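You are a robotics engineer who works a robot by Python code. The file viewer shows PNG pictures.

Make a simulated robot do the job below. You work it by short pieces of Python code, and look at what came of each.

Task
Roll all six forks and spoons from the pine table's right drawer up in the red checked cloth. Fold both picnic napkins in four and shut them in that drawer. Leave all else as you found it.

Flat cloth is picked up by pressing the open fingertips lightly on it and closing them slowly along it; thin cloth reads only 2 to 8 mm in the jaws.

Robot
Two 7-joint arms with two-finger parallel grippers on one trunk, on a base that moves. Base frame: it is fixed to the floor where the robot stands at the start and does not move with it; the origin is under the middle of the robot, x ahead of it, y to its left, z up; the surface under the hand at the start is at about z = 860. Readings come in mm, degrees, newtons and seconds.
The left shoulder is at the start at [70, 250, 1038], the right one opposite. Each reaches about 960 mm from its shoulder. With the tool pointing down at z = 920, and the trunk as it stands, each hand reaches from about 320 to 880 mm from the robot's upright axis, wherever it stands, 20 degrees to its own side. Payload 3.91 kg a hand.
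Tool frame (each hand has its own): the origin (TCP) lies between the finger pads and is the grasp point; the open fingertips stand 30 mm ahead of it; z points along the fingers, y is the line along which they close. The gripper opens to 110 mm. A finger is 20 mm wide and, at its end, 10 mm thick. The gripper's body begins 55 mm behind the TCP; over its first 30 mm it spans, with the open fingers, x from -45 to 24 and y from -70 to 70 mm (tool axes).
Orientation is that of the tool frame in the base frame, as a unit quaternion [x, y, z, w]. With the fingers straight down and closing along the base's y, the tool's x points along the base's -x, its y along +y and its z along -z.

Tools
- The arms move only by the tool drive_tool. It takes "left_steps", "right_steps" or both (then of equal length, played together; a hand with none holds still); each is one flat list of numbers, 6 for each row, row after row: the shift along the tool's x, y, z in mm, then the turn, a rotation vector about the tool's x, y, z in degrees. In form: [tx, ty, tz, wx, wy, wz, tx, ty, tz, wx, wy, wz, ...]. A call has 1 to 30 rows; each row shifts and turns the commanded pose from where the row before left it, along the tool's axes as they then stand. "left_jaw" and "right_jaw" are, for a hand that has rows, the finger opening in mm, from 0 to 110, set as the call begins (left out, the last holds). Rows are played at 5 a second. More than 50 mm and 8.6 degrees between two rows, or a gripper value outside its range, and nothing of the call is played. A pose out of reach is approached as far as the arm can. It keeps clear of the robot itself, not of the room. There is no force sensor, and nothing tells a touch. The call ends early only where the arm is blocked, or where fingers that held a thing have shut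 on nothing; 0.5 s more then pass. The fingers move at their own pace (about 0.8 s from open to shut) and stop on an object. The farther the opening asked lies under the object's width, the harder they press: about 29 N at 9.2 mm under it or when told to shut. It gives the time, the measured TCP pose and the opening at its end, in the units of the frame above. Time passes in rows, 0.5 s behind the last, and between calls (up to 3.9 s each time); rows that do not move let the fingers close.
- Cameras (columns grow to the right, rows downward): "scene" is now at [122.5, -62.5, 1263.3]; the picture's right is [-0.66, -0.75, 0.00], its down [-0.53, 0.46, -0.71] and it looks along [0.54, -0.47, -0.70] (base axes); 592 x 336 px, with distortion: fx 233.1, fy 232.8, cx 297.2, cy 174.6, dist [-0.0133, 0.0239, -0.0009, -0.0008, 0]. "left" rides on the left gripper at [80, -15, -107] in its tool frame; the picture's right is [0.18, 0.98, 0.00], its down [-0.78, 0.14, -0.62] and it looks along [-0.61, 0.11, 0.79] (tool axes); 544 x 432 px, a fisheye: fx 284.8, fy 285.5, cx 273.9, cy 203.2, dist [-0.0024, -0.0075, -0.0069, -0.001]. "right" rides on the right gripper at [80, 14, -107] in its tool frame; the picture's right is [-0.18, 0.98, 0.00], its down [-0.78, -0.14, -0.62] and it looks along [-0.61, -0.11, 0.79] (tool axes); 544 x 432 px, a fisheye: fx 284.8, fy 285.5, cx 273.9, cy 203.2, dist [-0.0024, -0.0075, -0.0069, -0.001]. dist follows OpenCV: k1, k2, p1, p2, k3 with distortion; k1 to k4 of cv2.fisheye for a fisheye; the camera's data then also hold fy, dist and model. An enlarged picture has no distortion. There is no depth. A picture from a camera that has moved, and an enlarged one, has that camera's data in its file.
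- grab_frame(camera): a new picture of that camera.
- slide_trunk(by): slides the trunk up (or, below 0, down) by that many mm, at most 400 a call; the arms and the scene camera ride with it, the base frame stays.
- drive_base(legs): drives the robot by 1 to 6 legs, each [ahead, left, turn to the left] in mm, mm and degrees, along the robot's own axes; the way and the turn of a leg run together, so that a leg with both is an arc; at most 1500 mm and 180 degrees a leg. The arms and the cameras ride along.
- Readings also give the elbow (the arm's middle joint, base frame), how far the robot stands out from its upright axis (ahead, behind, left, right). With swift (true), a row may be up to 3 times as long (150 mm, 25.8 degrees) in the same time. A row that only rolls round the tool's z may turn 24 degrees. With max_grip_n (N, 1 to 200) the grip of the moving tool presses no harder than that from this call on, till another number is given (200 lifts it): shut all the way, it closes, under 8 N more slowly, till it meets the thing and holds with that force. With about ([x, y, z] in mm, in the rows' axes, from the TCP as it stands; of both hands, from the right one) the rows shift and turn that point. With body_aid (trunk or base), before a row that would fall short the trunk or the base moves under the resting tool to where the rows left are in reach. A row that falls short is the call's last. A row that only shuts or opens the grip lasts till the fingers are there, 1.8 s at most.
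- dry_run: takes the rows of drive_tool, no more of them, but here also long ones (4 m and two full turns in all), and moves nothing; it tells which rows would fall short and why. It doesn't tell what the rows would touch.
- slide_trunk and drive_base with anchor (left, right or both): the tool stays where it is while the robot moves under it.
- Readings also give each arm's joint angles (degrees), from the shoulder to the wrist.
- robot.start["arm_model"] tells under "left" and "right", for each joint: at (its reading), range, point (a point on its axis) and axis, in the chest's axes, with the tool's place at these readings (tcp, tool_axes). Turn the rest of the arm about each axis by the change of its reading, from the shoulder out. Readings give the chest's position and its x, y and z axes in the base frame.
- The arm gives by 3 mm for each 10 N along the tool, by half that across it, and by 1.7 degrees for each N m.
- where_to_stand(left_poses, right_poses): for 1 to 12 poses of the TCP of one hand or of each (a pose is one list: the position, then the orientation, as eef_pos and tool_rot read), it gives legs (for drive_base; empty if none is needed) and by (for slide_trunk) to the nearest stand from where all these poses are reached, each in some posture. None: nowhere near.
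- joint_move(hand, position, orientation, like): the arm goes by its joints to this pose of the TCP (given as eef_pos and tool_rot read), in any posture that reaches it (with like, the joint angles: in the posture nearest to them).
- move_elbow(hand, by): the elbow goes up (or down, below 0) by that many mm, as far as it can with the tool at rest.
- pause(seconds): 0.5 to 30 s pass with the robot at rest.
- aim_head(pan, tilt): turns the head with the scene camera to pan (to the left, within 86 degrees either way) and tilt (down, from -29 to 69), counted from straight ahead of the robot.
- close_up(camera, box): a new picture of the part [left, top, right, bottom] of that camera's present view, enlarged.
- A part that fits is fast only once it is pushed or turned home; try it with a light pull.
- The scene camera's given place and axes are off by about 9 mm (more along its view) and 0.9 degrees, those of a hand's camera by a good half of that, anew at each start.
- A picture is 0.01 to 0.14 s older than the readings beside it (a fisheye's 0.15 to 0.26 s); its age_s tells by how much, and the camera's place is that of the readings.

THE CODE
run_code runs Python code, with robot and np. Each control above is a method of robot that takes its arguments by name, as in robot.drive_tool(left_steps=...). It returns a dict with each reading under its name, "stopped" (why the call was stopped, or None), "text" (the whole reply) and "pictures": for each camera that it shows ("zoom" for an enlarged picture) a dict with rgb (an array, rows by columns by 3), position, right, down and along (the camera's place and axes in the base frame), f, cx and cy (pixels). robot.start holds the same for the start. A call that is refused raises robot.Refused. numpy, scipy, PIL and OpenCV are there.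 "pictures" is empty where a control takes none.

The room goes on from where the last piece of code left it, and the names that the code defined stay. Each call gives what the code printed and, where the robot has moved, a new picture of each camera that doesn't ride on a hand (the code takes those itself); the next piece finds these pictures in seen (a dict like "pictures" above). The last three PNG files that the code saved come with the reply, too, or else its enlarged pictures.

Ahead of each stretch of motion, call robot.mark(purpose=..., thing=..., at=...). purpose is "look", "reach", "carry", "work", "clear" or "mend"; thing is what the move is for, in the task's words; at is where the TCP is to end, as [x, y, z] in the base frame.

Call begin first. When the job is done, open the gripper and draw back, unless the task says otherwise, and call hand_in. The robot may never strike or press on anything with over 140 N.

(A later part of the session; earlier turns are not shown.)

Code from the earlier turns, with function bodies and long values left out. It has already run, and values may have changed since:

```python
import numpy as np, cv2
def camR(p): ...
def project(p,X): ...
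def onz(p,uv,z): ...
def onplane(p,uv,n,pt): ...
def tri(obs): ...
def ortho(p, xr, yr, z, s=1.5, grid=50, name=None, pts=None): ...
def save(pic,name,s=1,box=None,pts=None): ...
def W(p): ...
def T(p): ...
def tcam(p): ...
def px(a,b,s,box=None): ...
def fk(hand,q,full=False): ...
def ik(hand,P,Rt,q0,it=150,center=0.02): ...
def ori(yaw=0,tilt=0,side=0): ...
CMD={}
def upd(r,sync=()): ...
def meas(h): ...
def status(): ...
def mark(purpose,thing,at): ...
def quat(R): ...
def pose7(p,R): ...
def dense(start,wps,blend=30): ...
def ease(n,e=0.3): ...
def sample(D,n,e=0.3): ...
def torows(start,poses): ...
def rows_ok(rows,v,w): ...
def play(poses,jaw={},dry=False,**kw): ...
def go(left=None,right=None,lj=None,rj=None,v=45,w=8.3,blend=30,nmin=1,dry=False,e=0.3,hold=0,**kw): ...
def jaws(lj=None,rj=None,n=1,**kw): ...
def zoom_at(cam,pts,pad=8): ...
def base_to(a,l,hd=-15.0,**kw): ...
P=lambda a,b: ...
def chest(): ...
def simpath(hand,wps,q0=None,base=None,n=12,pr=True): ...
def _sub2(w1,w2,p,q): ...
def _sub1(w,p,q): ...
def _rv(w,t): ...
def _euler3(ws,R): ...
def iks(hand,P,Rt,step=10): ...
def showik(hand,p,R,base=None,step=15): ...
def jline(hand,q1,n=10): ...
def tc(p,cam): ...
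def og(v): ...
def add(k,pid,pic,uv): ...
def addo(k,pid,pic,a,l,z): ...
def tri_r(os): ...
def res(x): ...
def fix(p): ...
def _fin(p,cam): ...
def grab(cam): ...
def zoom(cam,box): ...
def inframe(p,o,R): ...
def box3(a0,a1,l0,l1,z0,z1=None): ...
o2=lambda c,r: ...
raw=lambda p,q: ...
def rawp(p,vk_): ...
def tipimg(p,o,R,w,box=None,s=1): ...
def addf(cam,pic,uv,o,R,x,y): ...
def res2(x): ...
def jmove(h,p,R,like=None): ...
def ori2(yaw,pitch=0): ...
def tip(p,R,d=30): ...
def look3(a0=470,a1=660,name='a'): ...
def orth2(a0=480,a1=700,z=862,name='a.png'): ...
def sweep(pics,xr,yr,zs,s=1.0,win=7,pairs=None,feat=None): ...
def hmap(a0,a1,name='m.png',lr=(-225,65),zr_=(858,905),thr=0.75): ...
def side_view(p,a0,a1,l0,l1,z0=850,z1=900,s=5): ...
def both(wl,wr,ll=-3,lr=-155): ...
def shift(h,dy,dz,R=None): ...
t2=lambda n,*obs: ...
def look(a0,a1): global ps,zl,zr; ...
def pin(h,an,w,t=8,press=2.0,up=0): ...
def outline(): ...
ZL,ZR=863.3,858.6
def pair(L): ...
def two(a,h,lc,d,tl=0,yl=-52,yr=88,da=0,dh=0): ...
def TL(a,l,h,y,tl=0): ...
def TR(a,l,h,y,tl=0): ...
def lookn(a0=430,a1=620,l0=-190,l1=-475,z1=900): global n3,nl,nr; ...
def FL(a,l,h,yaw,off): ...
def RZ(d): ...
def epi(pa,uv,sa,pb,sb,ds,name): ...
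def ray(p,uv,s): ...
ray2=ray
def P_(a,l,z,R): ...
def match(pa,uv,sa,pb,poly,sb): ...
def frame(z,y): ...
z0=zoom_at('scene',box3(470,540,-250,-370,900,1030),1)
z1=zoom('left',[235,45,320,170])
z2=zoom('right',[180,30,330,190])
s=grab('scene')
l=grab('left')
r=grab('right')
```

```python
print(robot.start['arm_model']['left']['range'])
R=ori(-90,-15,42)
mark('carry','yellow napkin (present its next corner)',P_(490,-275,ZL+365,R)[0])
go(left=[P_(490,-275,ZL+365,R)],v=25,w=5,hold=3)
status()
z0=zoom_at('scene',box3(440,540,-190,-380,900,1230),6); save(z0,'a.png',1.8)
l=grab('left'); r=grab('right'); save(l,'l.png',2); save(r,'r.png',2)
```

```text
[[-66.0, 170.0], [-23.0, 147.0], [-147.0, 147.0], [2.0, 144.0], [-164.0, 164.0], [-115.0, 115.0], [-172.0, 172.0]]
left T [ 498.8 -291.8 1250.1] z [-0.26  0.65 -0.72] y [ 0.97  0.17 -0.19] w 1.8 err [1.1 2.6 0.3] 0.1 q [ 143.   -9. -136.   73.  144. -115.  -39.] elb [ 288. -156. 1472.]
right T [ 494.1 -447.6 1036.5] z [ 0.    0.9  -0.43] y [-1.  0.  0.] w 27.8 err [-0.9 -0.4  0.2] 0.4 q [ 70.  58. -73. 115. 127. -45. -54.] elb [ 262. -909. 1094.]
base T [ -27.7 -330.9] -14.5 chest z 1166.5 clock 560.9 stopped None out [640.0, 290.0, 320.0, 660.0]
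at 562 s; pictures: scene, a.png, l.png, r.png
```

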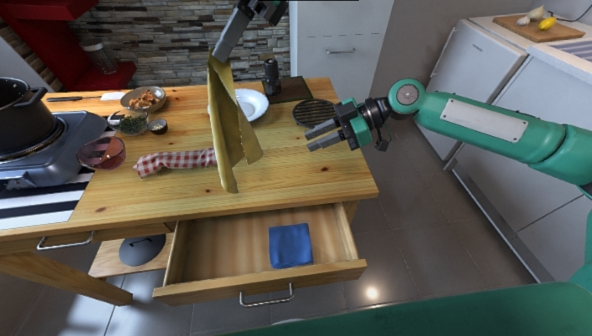

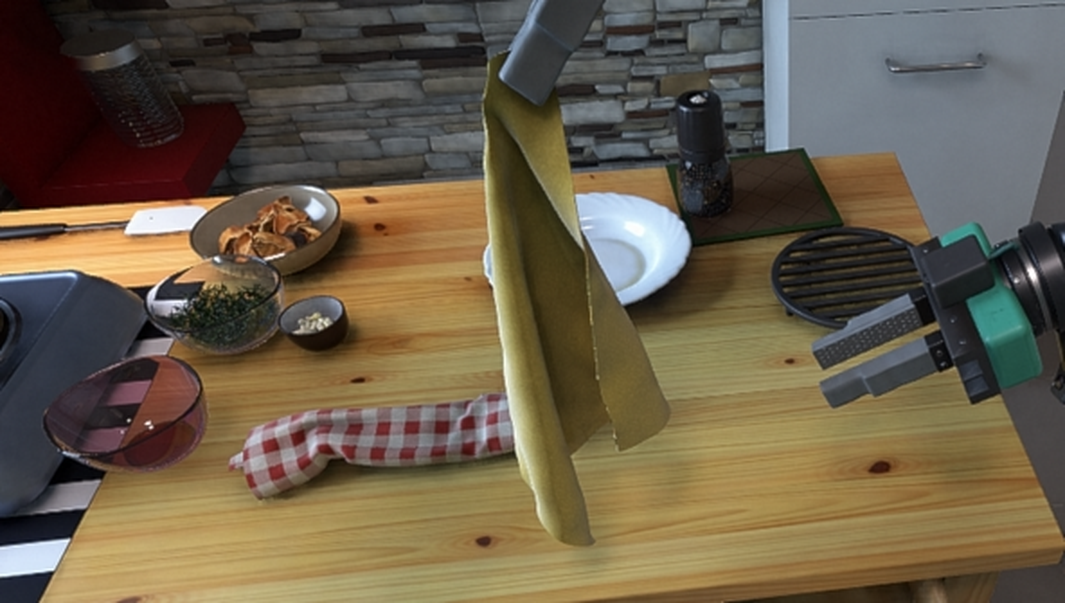

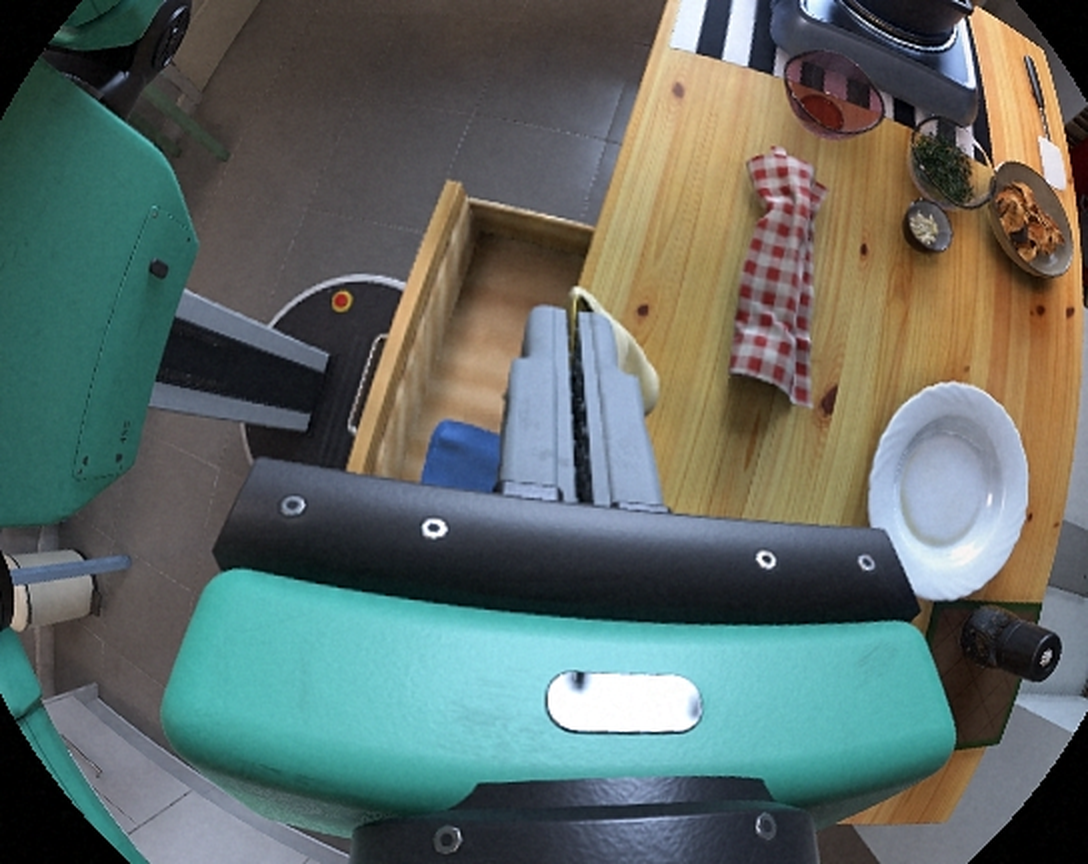

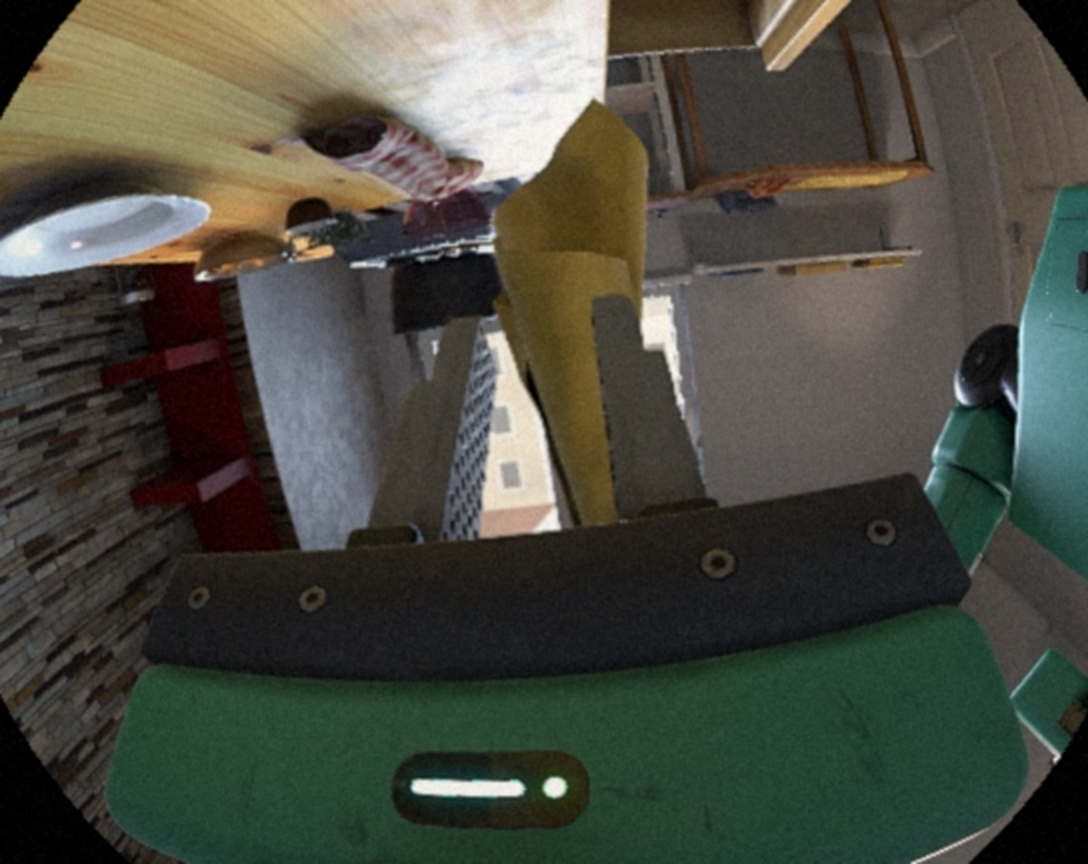

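```python
G=t2('G',(z0,(619,451),1.8),(r,(627,260),2)) if False else None
z1=zoom_at('scene',box3(440,530,-270,-370,980,1100),4); save(z1,'a.png',1.8)
z2=zoom('right',[220,85,350,200]); save(z2,'b.png',1.8)
print(z1['rgb'].shape,z2['rgb'].shape)
```

```text
(335, 592, 3) (544, 544, 3)
at 562 s; pictures: a.png, b.png
```

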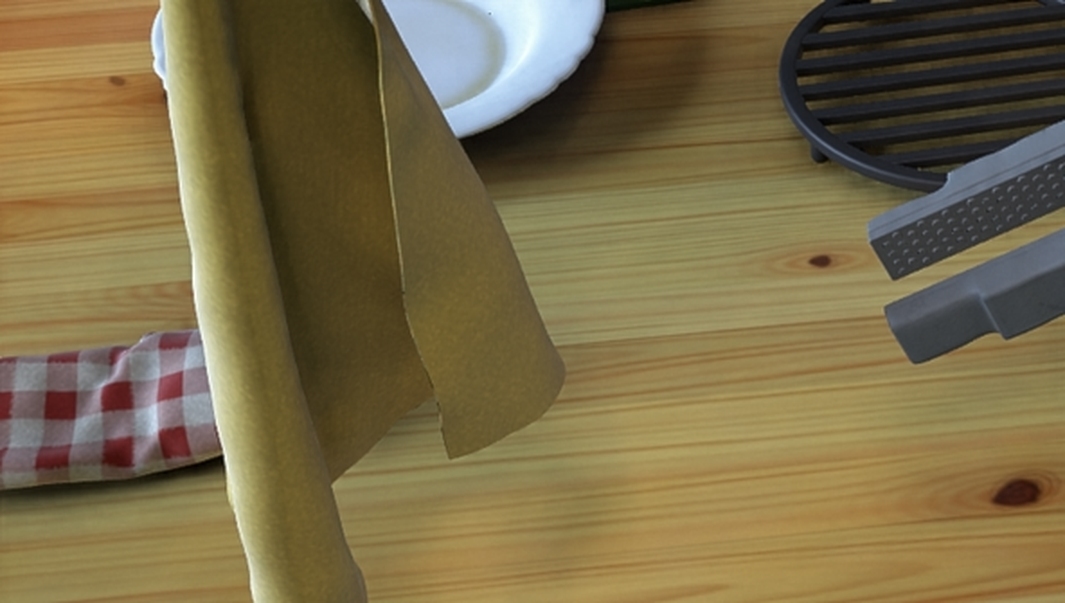

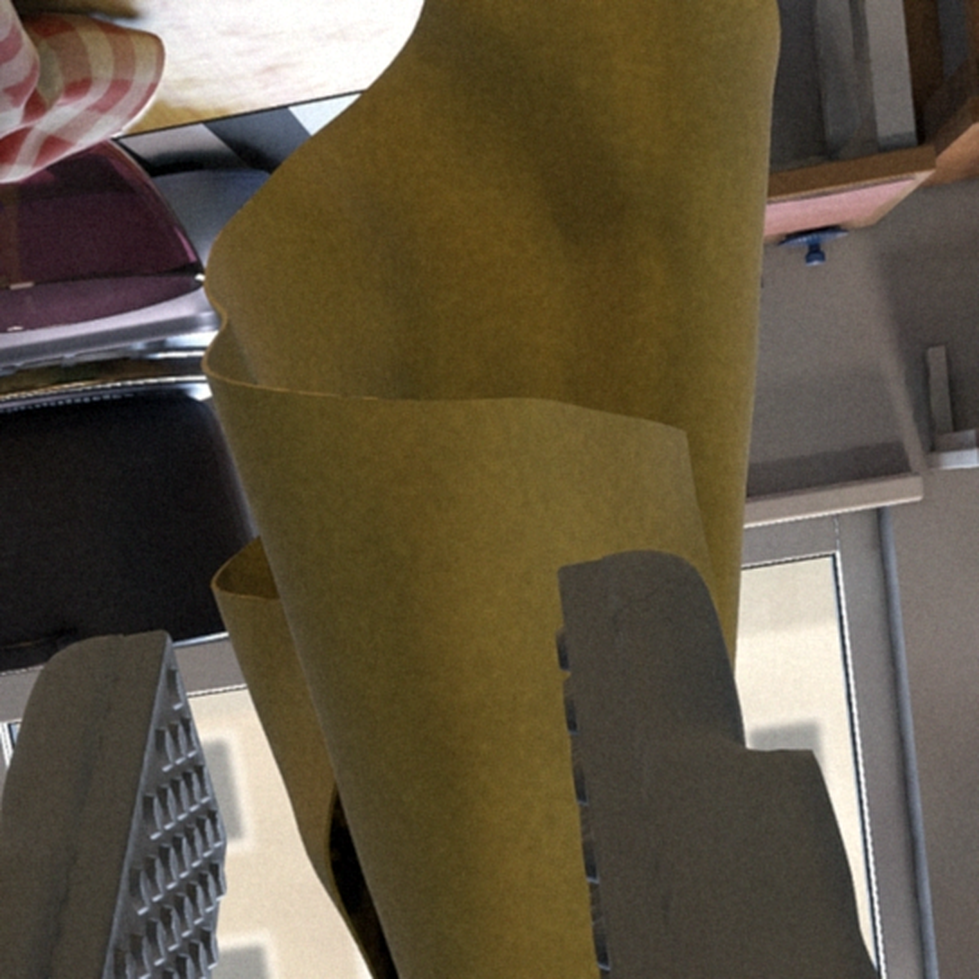

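```python
G=t2('G',(z1,(449,459),1.8),(z2,(686,432),1.8))
def curve_match(pA,uvA,sA,pB,ptsB,sB):
    pts=np.array(ptsB,float); best=None
    for i in range(len(pts)-1):
        for t in np.linspace(0,1,30):
            q=pts[i]*(1-t)+pts[i+1]*t
            X,e=tri([(pA,px(*uvA,sA)),(pB,px(*q,sB))])
            ee=np.sum(np.abs(e))
            if best is None or ee<best[0]: best=(ee,X,q)
    return best
for uv in [(610,412),(540,399),(450,400),(380,398),(280,389),(205,365)]:
    b=curve_match(z2,uv,1.8,z1,[(449,459),(490,445),(540,420),(557,398),(565,372)],1.8)
    print(uv,b[1].round(1),round(b[0],2),b[2].round())
print(ray2(z1,(449,459),1.8),ray2(z2,(686,432),1.8))
for uv in [(700,510),(710,580)]:
    b=curve_match(z2,uv,1.8,z1,[(449,459),(432,385),(408,320),(400,260)],1.8)
    print('hem',uv,b[1].round(1),round(b[0],2),b[2].round())
print(t2('F',(z0,(595,543),1.8),(zoom('right',[250,20,340,110]),(520,330),1.8)))
```

```text
G [ 460.3 -284.2 1005.9] [0.6, 0.6]
(610, 412) [ 470.1 -296.7 1001.4] 0.0 [493. 443.]
(540, 399) [ 479.1 -308.1  998.8] 0.0 [531. 424.]
(450, 400) [ 490.  -315.6  997.3] 0.0 [555. 400.]
(380, 398) [ 498.4 -317.6  995.7] 0.2 [561. 385.]
(280, 389) [ 509.5 -318.7  991.8] 2.6 [565. 372.]
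(205, 365) [ 517.2 -318.4  986.4] 5.6 [565. 372.]
(array([ 103.72526524, -346.89770839, 1389.71993285]), array([ 0.67666779,  0.11897625, -0.72661224])) (array([ 478.4363877, -569.9420744, 1009.1997539]), array([-0.0650924 ,  0.99779513, -0.01295623]))
hem (700, 510) [ 459.1 -284.5 1016.2] 0.4 [445. 441.]
hem (710, 580) [ 459.  -284.6 1026. ] 0.2 [440. 418.]
F [ 458.9 -251.2  906.8] [3.9, 3.9]
[ 458.8892387  -251.2064281   906.80003417]
at 562 s; pictures: 1450_zoom.png
```

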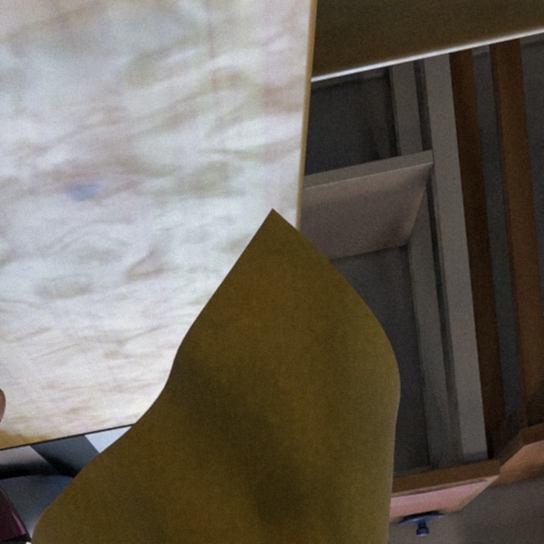

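```python
R0=ori(-90,-15,42); E0=np.array([490,-275,ZL+365]); G0=G.copy()
def M(R): return R.as_matrix() if hasattr(R,'as_matrix') else R
print(type(R0),type(RZ(10)))
for phi,E in [(20,(560,-280,1205)),(30,(560,-280,1205)),(40,(560,-280,1205)),(30,(600,-250,1205)),(45,(600,-250,1205)),(30,(520,-250,1205)),(45,(520,-220,1205))]:
    Rn=RZ(phi)@R0 if not hasattr(R0,'as_matrix') else RZ(phi)*R0
    Gn=np.array(E)+M(RZ(phi))@(G0-E0)
    print('--',phi,E,Gn.round())
    go(left=[P_(*E,Rn)],dry=True)
```

```text
<class 'numpy.ndarray'> <class 'numpy.ndarray'>
-- 20 (560, -280, 1205) [ 535. -299.  983.]
DRY left hand would fall short: row 2, 3, 4 (row 2: joint 3, 6 at its end (1 is at the shoulder); short by 10.0 mm and 2.0 degrees; the last pose is in reach with the trunk moved by 100.0 mm; with body_aid the robot looks for a place from which the rows are in reach)
-- 30 (560, -280, 1205) [ 539. -303.  983.]
DRY left hand would fall short: row 2, 3, 4, 5 (row 2: joint 3, 6 at its end (1 is at the shoulder); short by 8.0 mm and 3.0 degrees; the last pose is in reach with the trunk moved by 150.0 mm; with body_aid the robot looks for a place from which the rows are in reach)
-- 40 (560, -280, 1205) [ 543. -306.  983.]
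DRY left hand would fall short: row 3, 4, 5, 6, 7 (row 3: joint 3, 6 at its end (1 is at the shoulder); short by 16.0 mm and 7.0 degrees; the last pose is in reach with the trunk moved by 150.0 mm; with body_aid the robot looks for a place from which the rows are in reach)
-- 30 (600, -250, 1205) [ 579. -273.  983.]
DRY left hand would fall short: row 2, 3, 4, 5 (row 2: joint 3, 6 at its end (1 is at the shoulder); short by 16.0 mm and 4.0 degrees; the last pose is in reach with the trunk moved by 200.0 mm; with body_aid the robot looks for a place from which the rows are in reach)
-- 45 (600, -250, 1205) [ 585. -278.  983.]
DRY left hand would fall short: row 2, 3, 4, 5, 6, 7 (row 2: joint 3, 6 at its end (1 is at the shoulder); short by 5.0 mm and 2.0 degrees; the last pose is in reach with the trunk moved by 200.0 mm; with body_aid the robot looks for a place from which the rows are in reach)
-- 30 (520, -250, 1205) [ 499. -273.  983.]
DRY left hand would fall short: row 3, 4, 5 (row 3: joint 3, 6 at its end (1 is at the shoulder); short by 12.0 mm and 6.0 degrees; the last pose is in reach with the trunk moved by 50.0 mm; with body_aid the robot looks for a place from which the rows are in reach)
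-- 45 (520, -220, 1205) [ 505. -248.  983.]
DRY left hand would fall short: row 3, 4, 5, 6 (row 3: joint 3, 6 at its end (1 is at the shoulder); short by 8.0 mm and 5.0 degrees; the last pose is in reach with the trunk moved by 50.0 mm; with body_aid the robot looks for a place from which the rows are in reach)
at 562 s; pictures: scene
```

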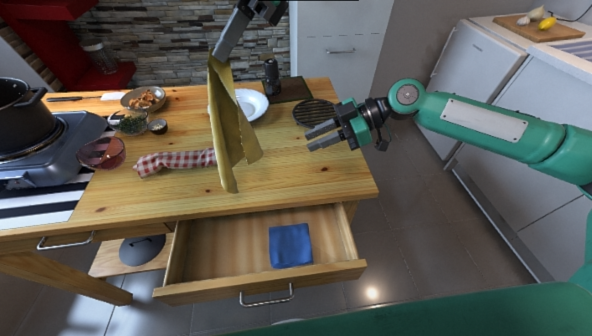

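```python
def HR(psi,t): return RZ(psi)@ori(0,t)
def u_(psi): return np.array([np.cos(np.radians(psi)),np.sin(np.radians(psi)),0])
for psi,t in [(-25,75),(-15,75),(-5,75),(-25,60),(-15,60),(-5,60)]:
    tipp=np.array([477,-303,1016.])
    pts=[P_(440,-380,1025,HR(50,68)),P_(*(tipp-u_(psi)*55+[0,-10,8]),HR(psi+10,t)),P_(*(tipp-u_(psi)*35+[0,0,5]),HR(psi,t)),P_(*tipp,HR(psi,t))]
    print('--',psi,t); go(right=pts,dry=True)
print(robot.start['arm_model']['right']['range'])
```

```text
-- -25 75
DRY right hand would fall short: row 8, 9, 10, 11, 12, 13, 14, 15, 16 (row 8: joint 4 at its end (1 is at the shoulder); short by 14.0 mm and 7.0 degrees; another posture of the arm reaches the last pose; with body_aid the robot looks for a place from which the rows are in reach)
-- -15 75
DRY right hand would fall short: row 7, 8, 9, 10, 11, 12, 13, 14 (row 7: joint 4 at its end (1 is at the shoulder); short by 5.0 mm and 2.0 degrees; another posture of the arm reaches the last pose; with body_aid the robot looks for a place from which the rows are in reach)
-- -5 75
DRY right hand would fall short: row 7, 8, 9, 10, 11, 12, 13 (row 7: joint 4 at its end (1 is at the shoulder); short by 4.0 mm and 2.0 degrees; another posture of the arm reaches the last pose; with body_aid the robot looks for a place from which the rows are in reach)
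-- -25 60
DRY right hand would fall short: row 8, 9, 10, 11, 12, 13, 14, 15, 16 (row 8: joint 4 at its end (1 is at the shoulder); short by 13.0 mm and 7.0 degrees; another posture of the arm reaches the last pose; with body_aid the robot looks for a place from which the rows are in reach)
-- -15 60
DRY right hand would fall short: row 7, 8, 9, 10, 11, 12, 13, 14 (row 7: joint 4 at its end (1 is at the shoulder); short by 5.0 mm and 2.0 degrees; another posture of the arm reaches the last pose; with body_aid the robot looks for a place from which the rows are in reach)
-- -5 60
DRY right hand would fall short: row 7, 8, 9, 10, 11, 12, 13 (row 7: joint 4 at its end (1 is at the shoulder); short by 4.0 mm and 2.0 degrees; another posture of the arm reaches the last pose; with body_aid the robot looks for a place from which the rows are in reach)
[[-66.0, 170.0], [-23.0, 147.0], [-147.0, 147.0], [2.0, 144.0], [-164.0, 164.0], [-115.0, 115.0], [-172.0, 172.0]]
at 562 s; pictures: scene
```

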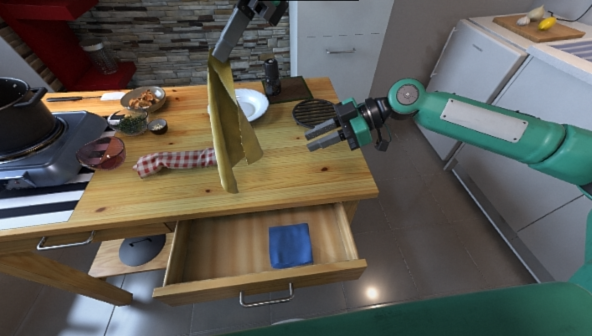

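```python
def Rl(phi,k): return RZ(phi)@ori(-90,-15*k,42*k)
pts=[P_(487,-275,1224,Rl(15,0.82)),P_(484,-275,1220,Rl(35,0.68)),P_(482,-277,1220,Rl(60,0.68)),P_(480,-280,1222,Rl(85,0.8)),P_(480,-285,1226,Rl(105,0.94)),P_(480,-288,1228,Rl(120,1.0))]
go(left=pts,dry=True,v=25,w=7)
```

```text
DRY every row is in reach
at 562 s; pictures: scene
```

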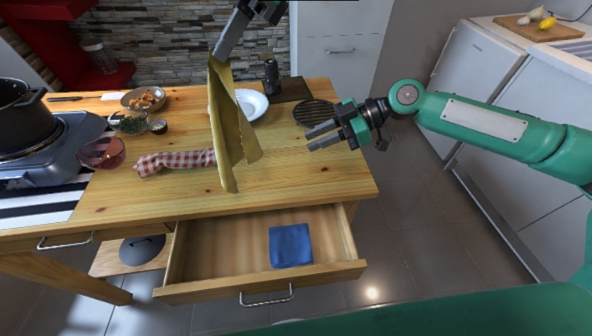

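```python
mark('carry','yellow napkin (turn its free corner toward the right hand)',pts[-1][0])
go(left=pts,v=25,w=7,hold=4)
status()
z0=zoom_at('scene',box3(440,540,-220,-380,900,1230),6); save(z0,'a.png',1.8)
z2=zoom('right',[200,45,370,215]); save(z2,'b.png',1.8)
l=grab('left'); save(l,'l.png',2)
```

```text
left T [ 493.9 -269.5 1249.4] z [-0.43 -0.55 -0.72] y [-0.63  0.75 -0.19] w 1.8 err [ 1.   2.1 -0.1] 0.2 q [113.  33. -91.  88. 151. -87.  95.] elb [ 356.  124. 1302.]
right T [ 494.  -447.2 1036.5] z [ 0.    0.9  -0.43] y [-1.  0.  0.] w 27.8 err [-1.   0.   0.2] 0.4 q [ 70.  58. -73. 115. 127. -45. -54.] elb [ 261. -909. 1094.]
base T [ -27.7 -330.9] -14.5 chest z 1166.2 clock 568.2 stopped None out [670.0, 290.0, 520.0, 660.0]
at 568 s; pictures: scene, a.png, b.png, l.png
```

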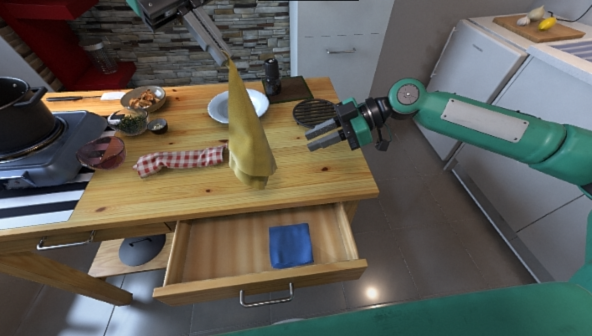

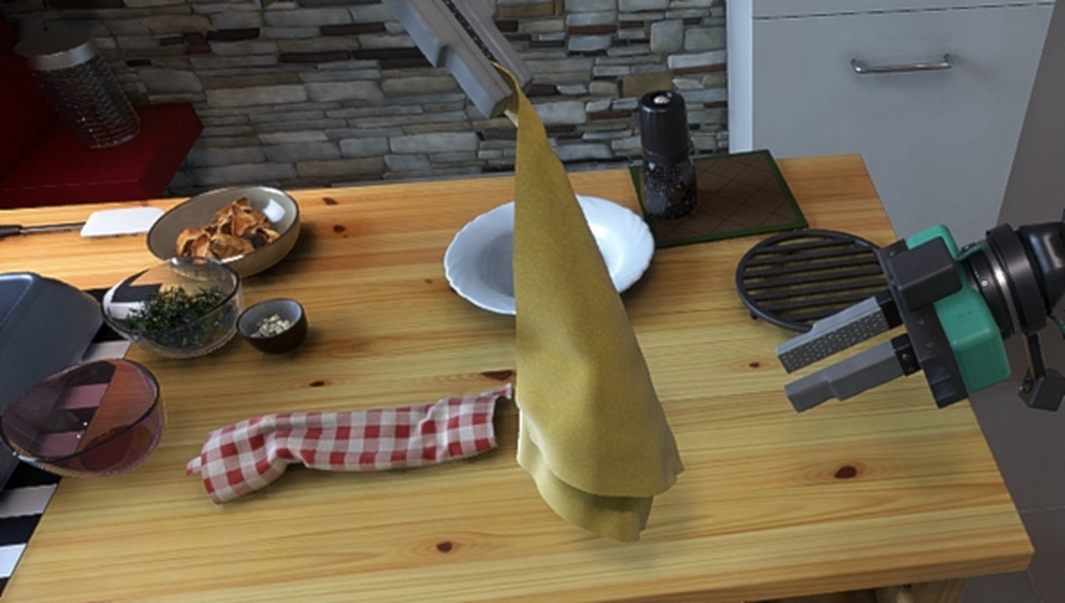

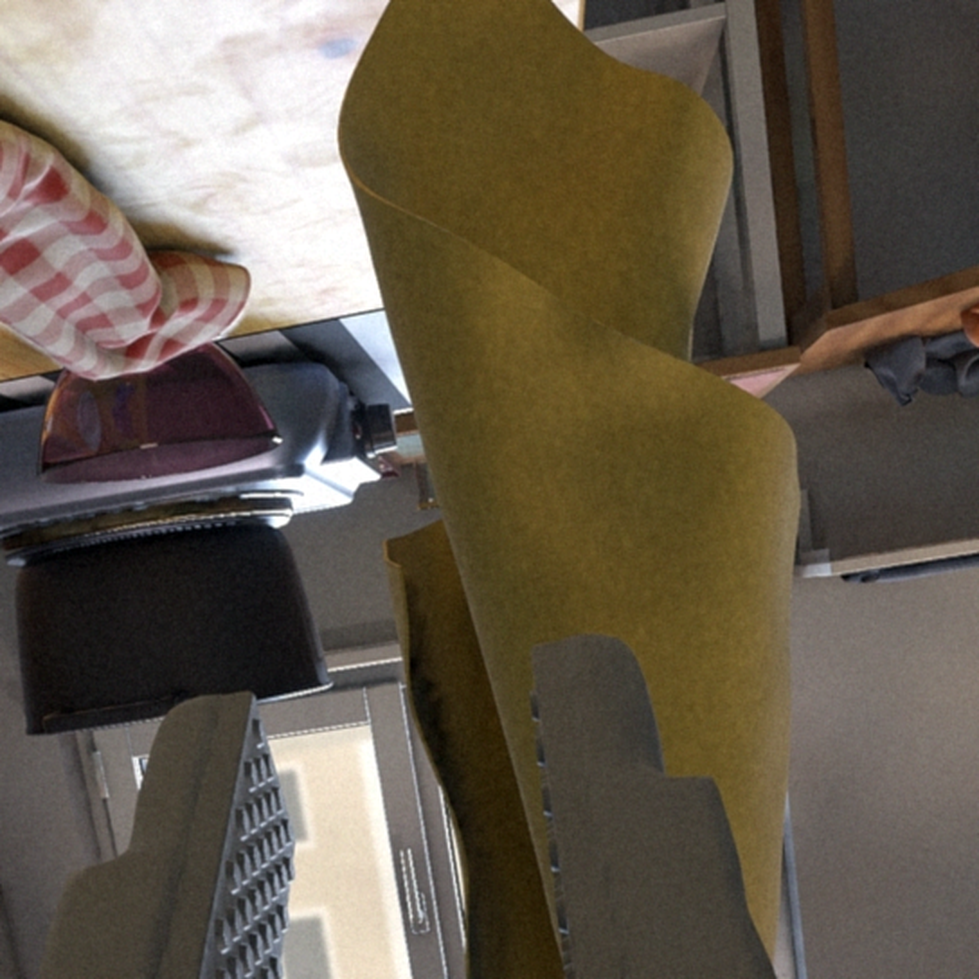

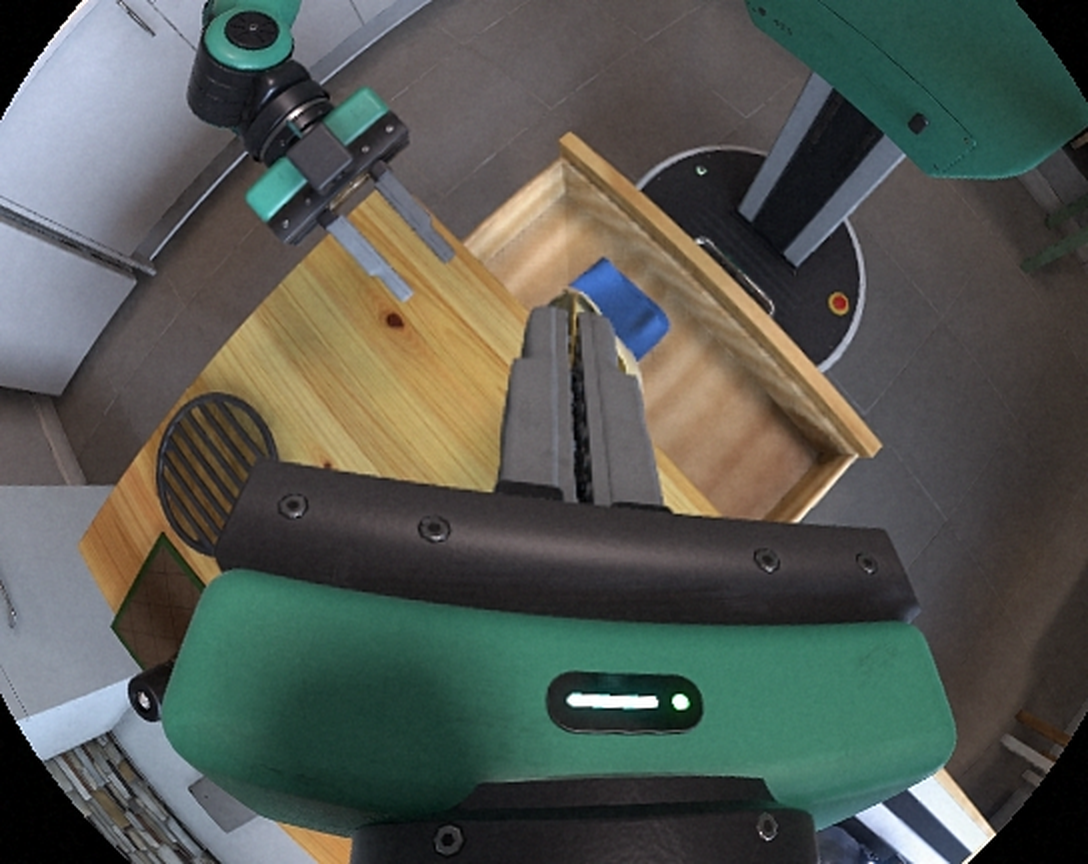

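```python
z3=zoom('right',[255,125,305,185]); save(z3,'a.png',1.8)
for uv in [(398,565),(385,540),(440,521),(455,570),(410,690),(460,830)]:
    o,d=ray2(z2,uv,1.8)
    print(uv,[ (o+d*(L-o[1])/d[1]).round(0).tolist() for L in (-345,-325,-309,-285,-265)])
for uv in [(760,400),(690,362),(600,322),(500,260),(400,205),(345,165)]:
    b=curve_match(z2,uv,1.8,z0,[(517,425),(545,470),(590,493),(650,497),(676,480),(684,468)],1.8)
    print(uv,b[1].round(1),round(b[0],2),b[2].round())
```

```text
(398, 565) [[498.0, -345.0, 1003.0], [500.0, -325.0, 1002.0], [501.0, -309.0, 1002.0], [503.0, -285.0, 1001.0], [505.0, -265.0, 1001.0]]
(385, 540) [[500.0, -345.0, 999.0], [501.0, -325.0, 998.0], [503.0, -309.0, 997.0], [505.0, -285.0, 996.0], [507.0, -265.0, 995.0]]
(440, 521) [[491.0, -345.0, 997.0], [492.0, -325.0, 996.0], [493.0, -309.0, 995.0], [494.0, -285.0, 994.0], [495.0, -265.0, 993.0]]
(455, 570) [[490.0, -345.0, 1005.0], [491.0, -325.0, 1005.0], [491.0, -309.0, 1004.0], [493.0, -285.0, 1004.0], [494.0, -265.0, 1003.0]]
(410, 690) [[499.0, -345.0, 1022.0], [501.0, -325.0, 1023.0], [503.0, -309.0, 1024.0], [505.0, -285.0, 1025.0], [507.0, -265.0, 1027.0]]
(460, 830) [[495.0, -345.0, 1045.0], [497.0, -325.0, 1049.0], [498.0, -309.0, 1051.0], [500.0, -285.0, 1055.0], [501.0, -265.0, 1058.0]]
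(760, 400) [ 437.7 -323.9  986.4] 0.4 [650. 497.]
(690, 362) [ 448.6 -330.3  979.3] 0.0 [660. 491.]
(600, 322) [ 462.6 -341.9  972.8] 0.0 [677. 479.]
(500, 260) [ 475.5 -287.2  950.2] 0.0 [600. 494.]
(400, 205) [ 489.3 -347.6  953. ] 0.0 [684. 468.]
(345, 165) [ 502.4 -271.5  924.7] 0.0 [584. 490.]
at 568 s; pictures: a.png
```

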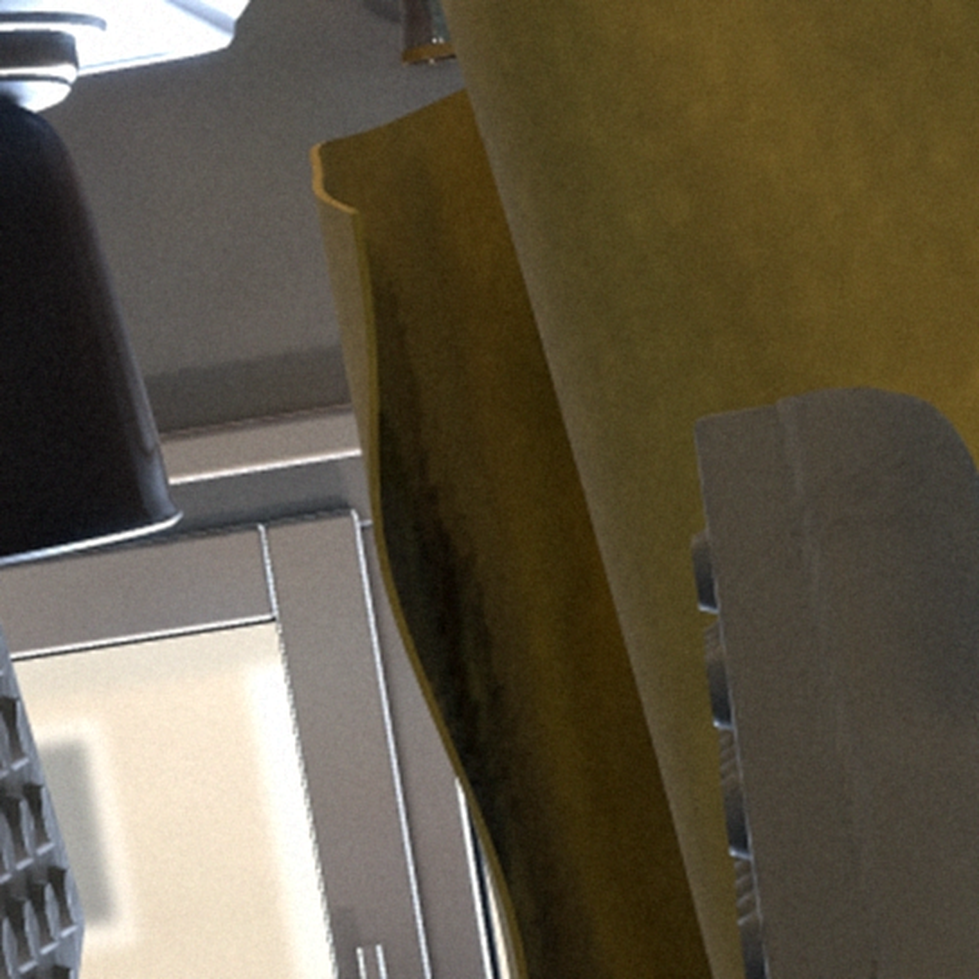

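```python
Rg=HR(108,84); d_=Rg[:,2]; n_=np.array([np.sin(np.radians(108)),-np.cos(np.radians(108)),0])
Gc=np.array([501,-305,1002.])+n_*5+[0,0,13]
mark('reach','yellow napkin (second corner)',P_(*(Gc+d_*22),Rg)[0])
go(right=[P_(*(Gc-d_*48),Rg)],v=30,w=6,hold=1)
status()
z4=zoom('right',[200,70,370,240]); save(z4,'b.png',1.8)
z0=zoom_at('scene',box3(440,540,-250,-400,930,1100),6); save(z0,'a.png',1.8)
```

```text
left T [ 493.6 -269.2 1249.6] z [-0.43 -0.55 -0.72] y [-0.63  0.75 -0.19] w 1.8 err [0.7 2.4 0.1] 0.3 q [113.  34. -91.  88. 151. -87.  95.] elb [ 355.  124. 1303.]
right T [ 528.4 -377.6 1023.3] z [-0.31  0.95 -0.1 ] y [-0.95 -0.31  0.  ] w 27.8 err [-1.3 -0.4  0.1] 0.1 q [ 59.  40. -64.  94. 146. -61. -79.] elb [ 324. -820. 1010.]
base T [ -27.7 -330.9] -14.5 chest z 1166.5 clock 570.0 stopped None out [670.0, 290.0, 520.0, 580.0]
at 570 s; pictures: scene, b.png, a.png
```

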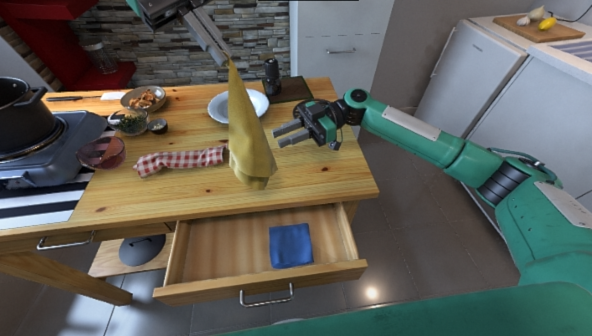

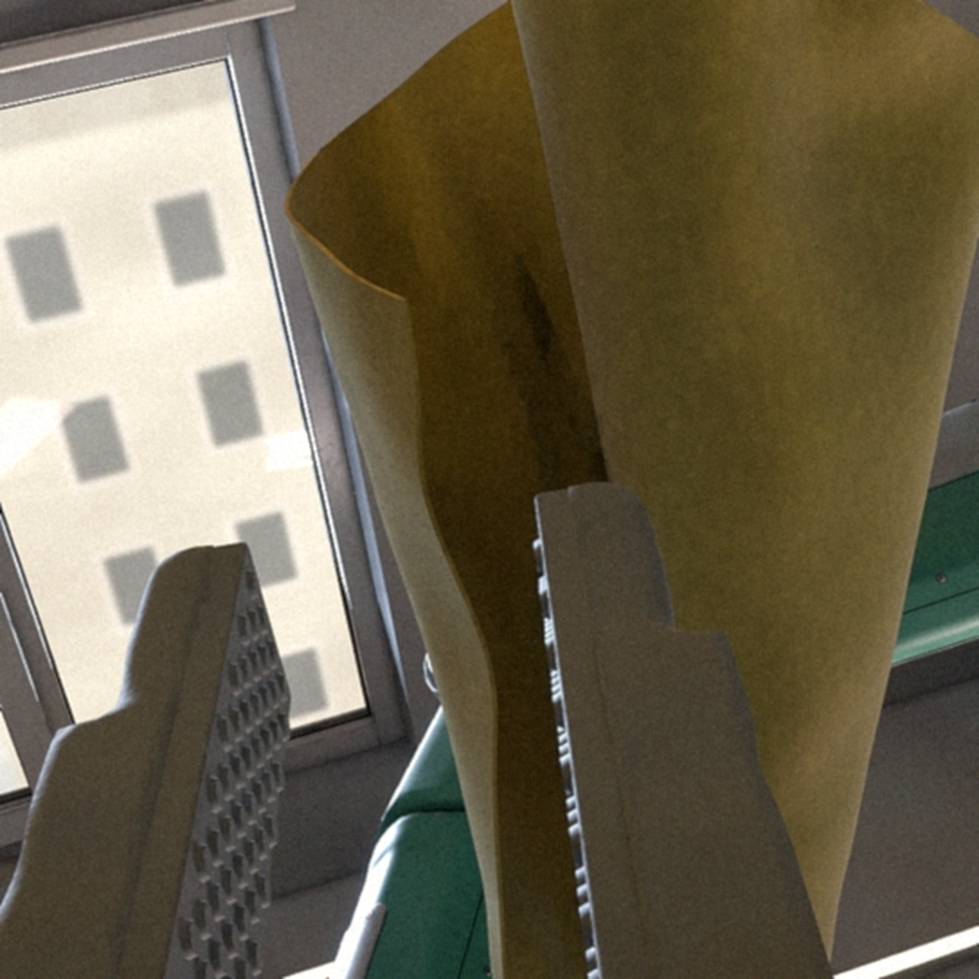

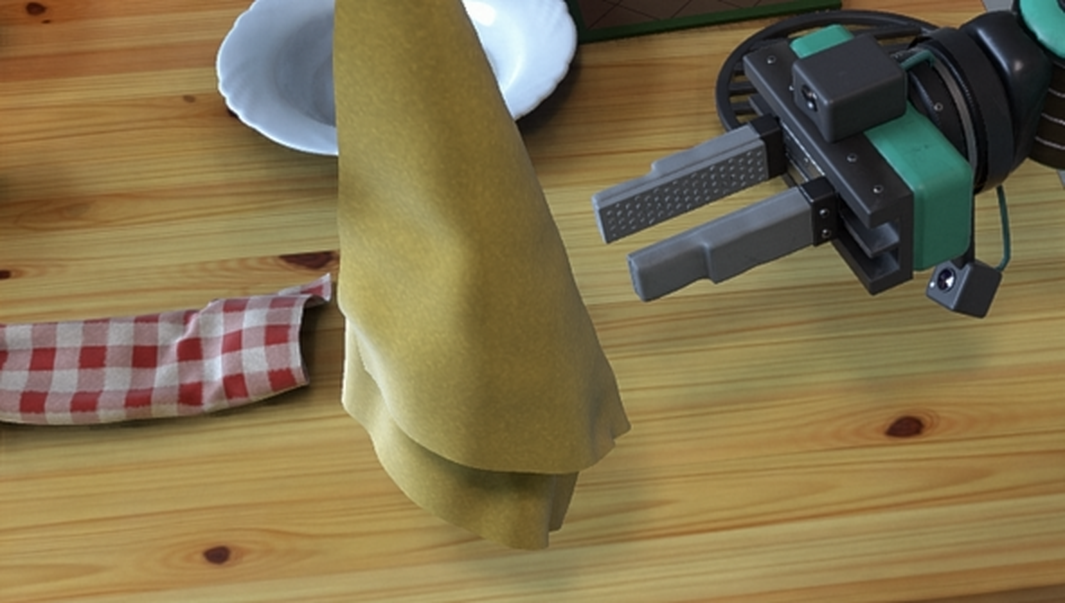

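```python
G=t2('G',(z3,(358,212),1.8),(z4,(405,299),1.8))
lowz3=[(358,212),(335,203),(318,185),(314,152),(380,125),(468,92)]
for uv in [(375,287),(345,268),(315,240),(290,210)]:
    b=curve_match(z4,uv,1.8,z3,lowz3,1.8); print(uv,b[1].round(1),round(b[0],2),b[2].round())
hem3=[(358,212),(372,330),(374,500),(395,610),(460,780),(520,960)]
for uv in [(412,370),(420,460),(445,560),(487,660)]:
    b=curve_match(z4,uv,1.8,z3,hem3,1.8); print('hem',uv,b[1].round(1),round(b[0],2),b[2].round())
p,Rm=meas('right')[:2]
print(p,'G in tool',(Rm.T@(G-p)).round(1))
for uv in [(560,250),(600,450)]:
    o,d=ray2(z4,uv,1.8); print('lobe',[(Rm.T@(o+d*(L-o[1])/d[1]-p)).round(0).tolist() for L in (-335,-325,-315)])
```

```text
G [ 501.7 -301.8 1002.3] [0.4, 0.4]
(375, 287) [ 503.4 -294.1 1001.7] 1.0 [345. 207.]
(345, 268) [ 504.7 -283.8 1000.9] 0.6 [337. 204.]
(315, 240) [ 506.5 -275.1  998.5] 0.0 [318. 183.]
(290, 210) [ 507.2 -264.9  995.7] 0.0 [316. 151.]
hem (412, 370) [ 502.3 -300.1 1011.9] 0.0 [372. 353.]
hem (420, 460) [ 503.7 -301.1 1023.6] 0.0 [378. 519.]
hem (445, 560) [ 502.  -298.  1039.7] 0.2 [440. 727.]
hem (487, 660) [ 498.8 -299.4 1056.2] 0.0 [514. 941.]
[ 528.43533963 -377.59718197 1023.3       ] G in tool [12.6  2.2 82.1]
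lobe [[24.0, 21.0, 54.0], [21.0, 21.0, 65.0], [17.0, 21.0, 75.0]]
lobe [[2.0, 22.0, 52.0], [-3.0, 23.0, 63.0], [-8.0, 23.0, 73.0]]
at 570 s; pictures: none, as the robot has not moved
```

```python
pc=CMD['right'][0].copy(); Rc=CMD['right'][1]
tgt=pc+Rc@np.array([0,-2.5,74.])
mark('reach','yellow napkin (second corner)',tgt)
go(right=[(pc+Rc@np.array([0,-2,40.]),Rc),(tgt,Rc)],rj=25,v=14,hold=1)
status()
z4=zoom('right',[200,90,370,260]); save(z4,'b.png',1.6)
```

```text
left T [ 494.1 -268.8 1249.3] z [-0.43 -0.55 -0.72] y [-0.63  0.75 -0.19] w 1.8 err [ 1.2  2.8 -0.2] 0.3 q [113.  34. -91.  88. 151. -86.  95.] elb [ 356.  125. 1303.]
right T [ 509.1 -307.1 1015.5] z [-0.31  0.95 -0.1 ] y [-0.95 -0.31  0.  ] w 24.8 err [-0.2 -0.6  0.1] 0.2 q [ 59.  33. -66.  96. 142. -53. -76.] elb [ 345. -784.  998.]
base T [ -27.7 -330.9] -14.5 chest z 1167.4 clock 572.5 stopped None out [670.0, 290.0, 530.0, 540.0]
at 573 s; pictures: scene, b.png
```

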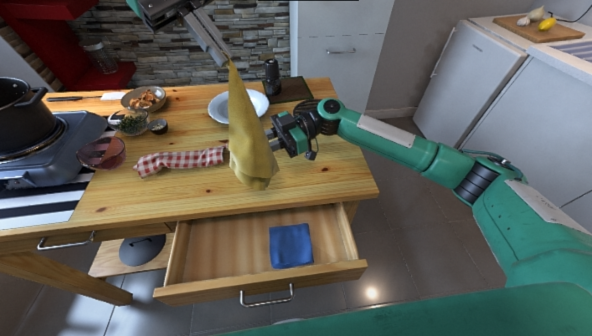

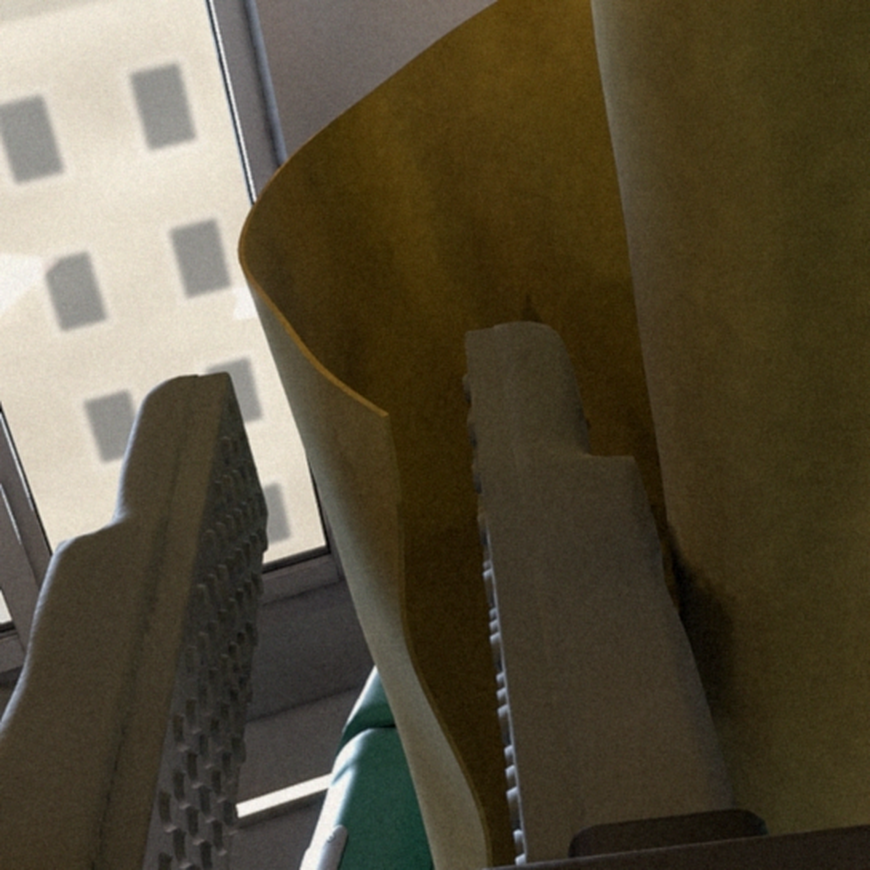

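```python
p,Rm=meas('right')[:2]
o,d=ray2(z4,(387,414),1.6); o=Rm.T@(o-p); d=Rm.T@d
g=o+d*(12.6-o[0])/d[0]; print('G in tool',g.round(1))
if g[2]<16:
    jaws(rj=0,max_grip_n=20)
    status()
    z4=zoom('right',[200,90,370,260]); save(z4,'b.png',1.6)
```

```text
G in tool [12.6  5.2 10.3]
left T [ 494.1 -268.8 1249.3] z [-0.43 -0.55 -0.72] y [-0.63  0.75 -0.19] w 1.8 err [ 1.2  2.8 -0.2] 0.3 q [113.  34. -91.  88. 151. -86.  95.] elb [ 356.  125. 1303.]
right T [ 509.2 -307.3 1015.7] z [-0.31  0.95 -0.1 ] y [-0.95 -0.31  0.  ] w 1.8 err [-0.2 -0.8  0.3] 0.2 q [ 59.  33. -66.  96. 142. -53. -76.] elb [ 345. -784.  998.]
base T [ -27.7 -330.9] -14.5 chest z 1167.4 clock 574.2 stopped None out [670.0, 290.0, 530.0, 540.0]
at 575 s; pictures: scene, b.png
```

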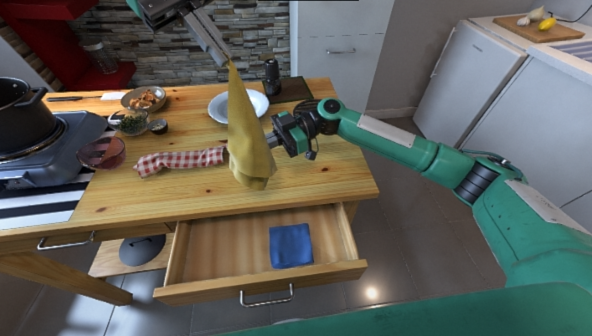

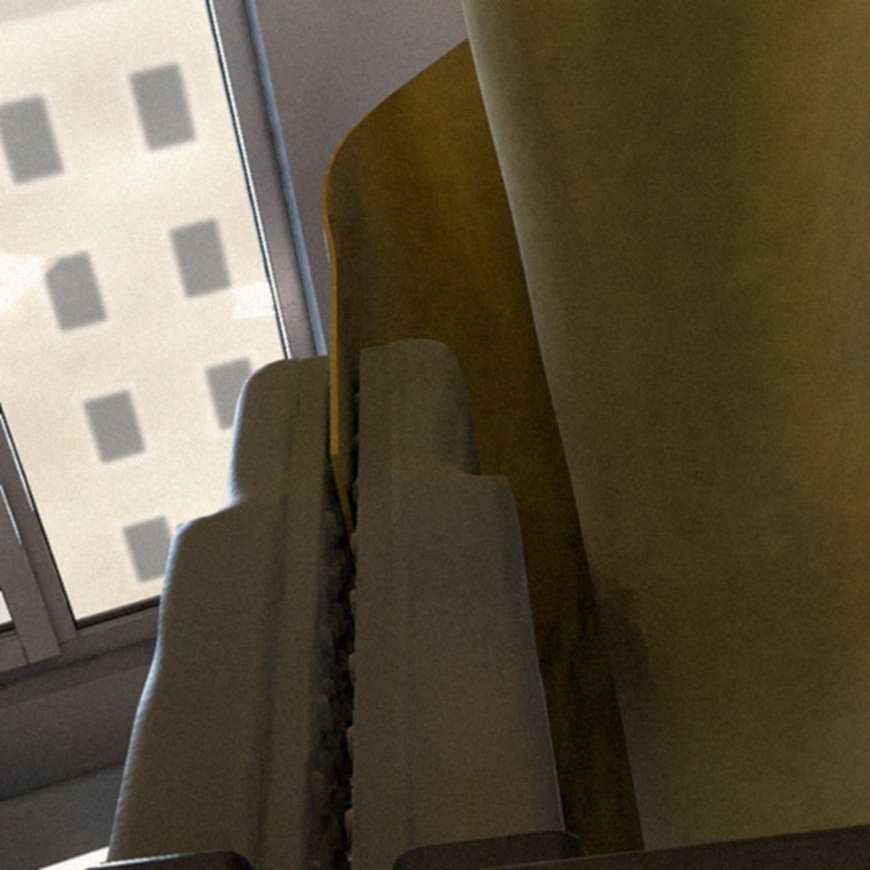

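```python
from scipy.spatial.transform import Rotation as Rot_, Slerp as Slerp_
def RL_(t): return Rot_.from_rotvec([0,-np.radians(t),0]).as_matrix()   # fingers toward +a for t>0
print((RL_(30)@ori(90))[:,2].round(2), ori(90,30)[:,2].round(2))
def ft(h): return CMD[h][0]+30*CMD[h][1][:,2]
fl,fr=ft('left'),ft('right'); print(fl,fr,np.linalg.norm(fl-fr))
sl=Slerp_([0,1],Rot_.from_matrix([CMD['left'][1],ori(-90,0,-36)])); sr=Slerp_([0,1],Rot_.from_matrix([CMD['right'][1],ori(90,0,0)]))
m0=(fl+fr)/2; u0=(fl-fr)/np.linalg.norm(fl-fr)
Lp=[];Rp=[]
for s,D,m in [(0.12,200,(483,-290,1122)),(0.3,192,(468,-300,1124)),(0.5,190,(445,-310,1122)),(0.7,194,(420,-317,1112)),(0.88,200,(402,-320,1085)),(1,207,(398,-321,1050))]:
    th=np.radians(90*s); u=np.array([u0[0]*(1-s),np.sin(th)+u0[1]*(1-s),np.cos(th)]); u/=np.linalg.norm(u)
    Lp.append(P_(*(np.array(m)+u*D/2),sl(s).as_matrix())); Rp.append(P_(*(np.array(m)-u*D/2),sr(s).as_matrix()))
    print(s,Lp[-1][0].round(),Lp[-1][1][:,2].round(2),Rp[-1][0].round(),Rp[-1][1][:,2].round(2))
go(left=Lp,right=Rp,dry=True,v=30,w=7)
```

```text
[ 0.5   0.   -0.87] [ 0.5   0.   -0.87]
[ 480. -288. 1228.] [ 500.14249553 -278.09036278 1012.28225996] 216.88260512572802
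0.12 [ 487. -260. 1243.] [-0.4  -0.51 -0.76] [ 499. -332. 1032.] [-0.27  0.92 -0.28]
0.3 [ 472. -245. 1235.] [-0.33 -0.47 -0.82] [ 481. -366. 1053.] [-0.22  0.83 -0.52]
0.5 [ 447. -230. 1216.] [-0.23 -0.46 -0.86] [ 454. -396. 1076.] [-0.15  0.65 -0.74]
0.7 [ 421. -216. 1183.] [-0.12 -0.49 -0.87] [ 425. -416. 1095.] [-0.08  0.42 -0.9 ]
0.88 [ 402. -206. 1129.] [-0.04 -0.54 -0.84] [ 404. -423. 1096.] [-0.03  0.17 -0.98]
1 [ 398. -200. 1074.] [ 0.   -0.59 -0.81] [ 398. -424. 1080.] [ 0. -0. -1.]
DRY every row is in reach
at 575 s; pictures: scene
```

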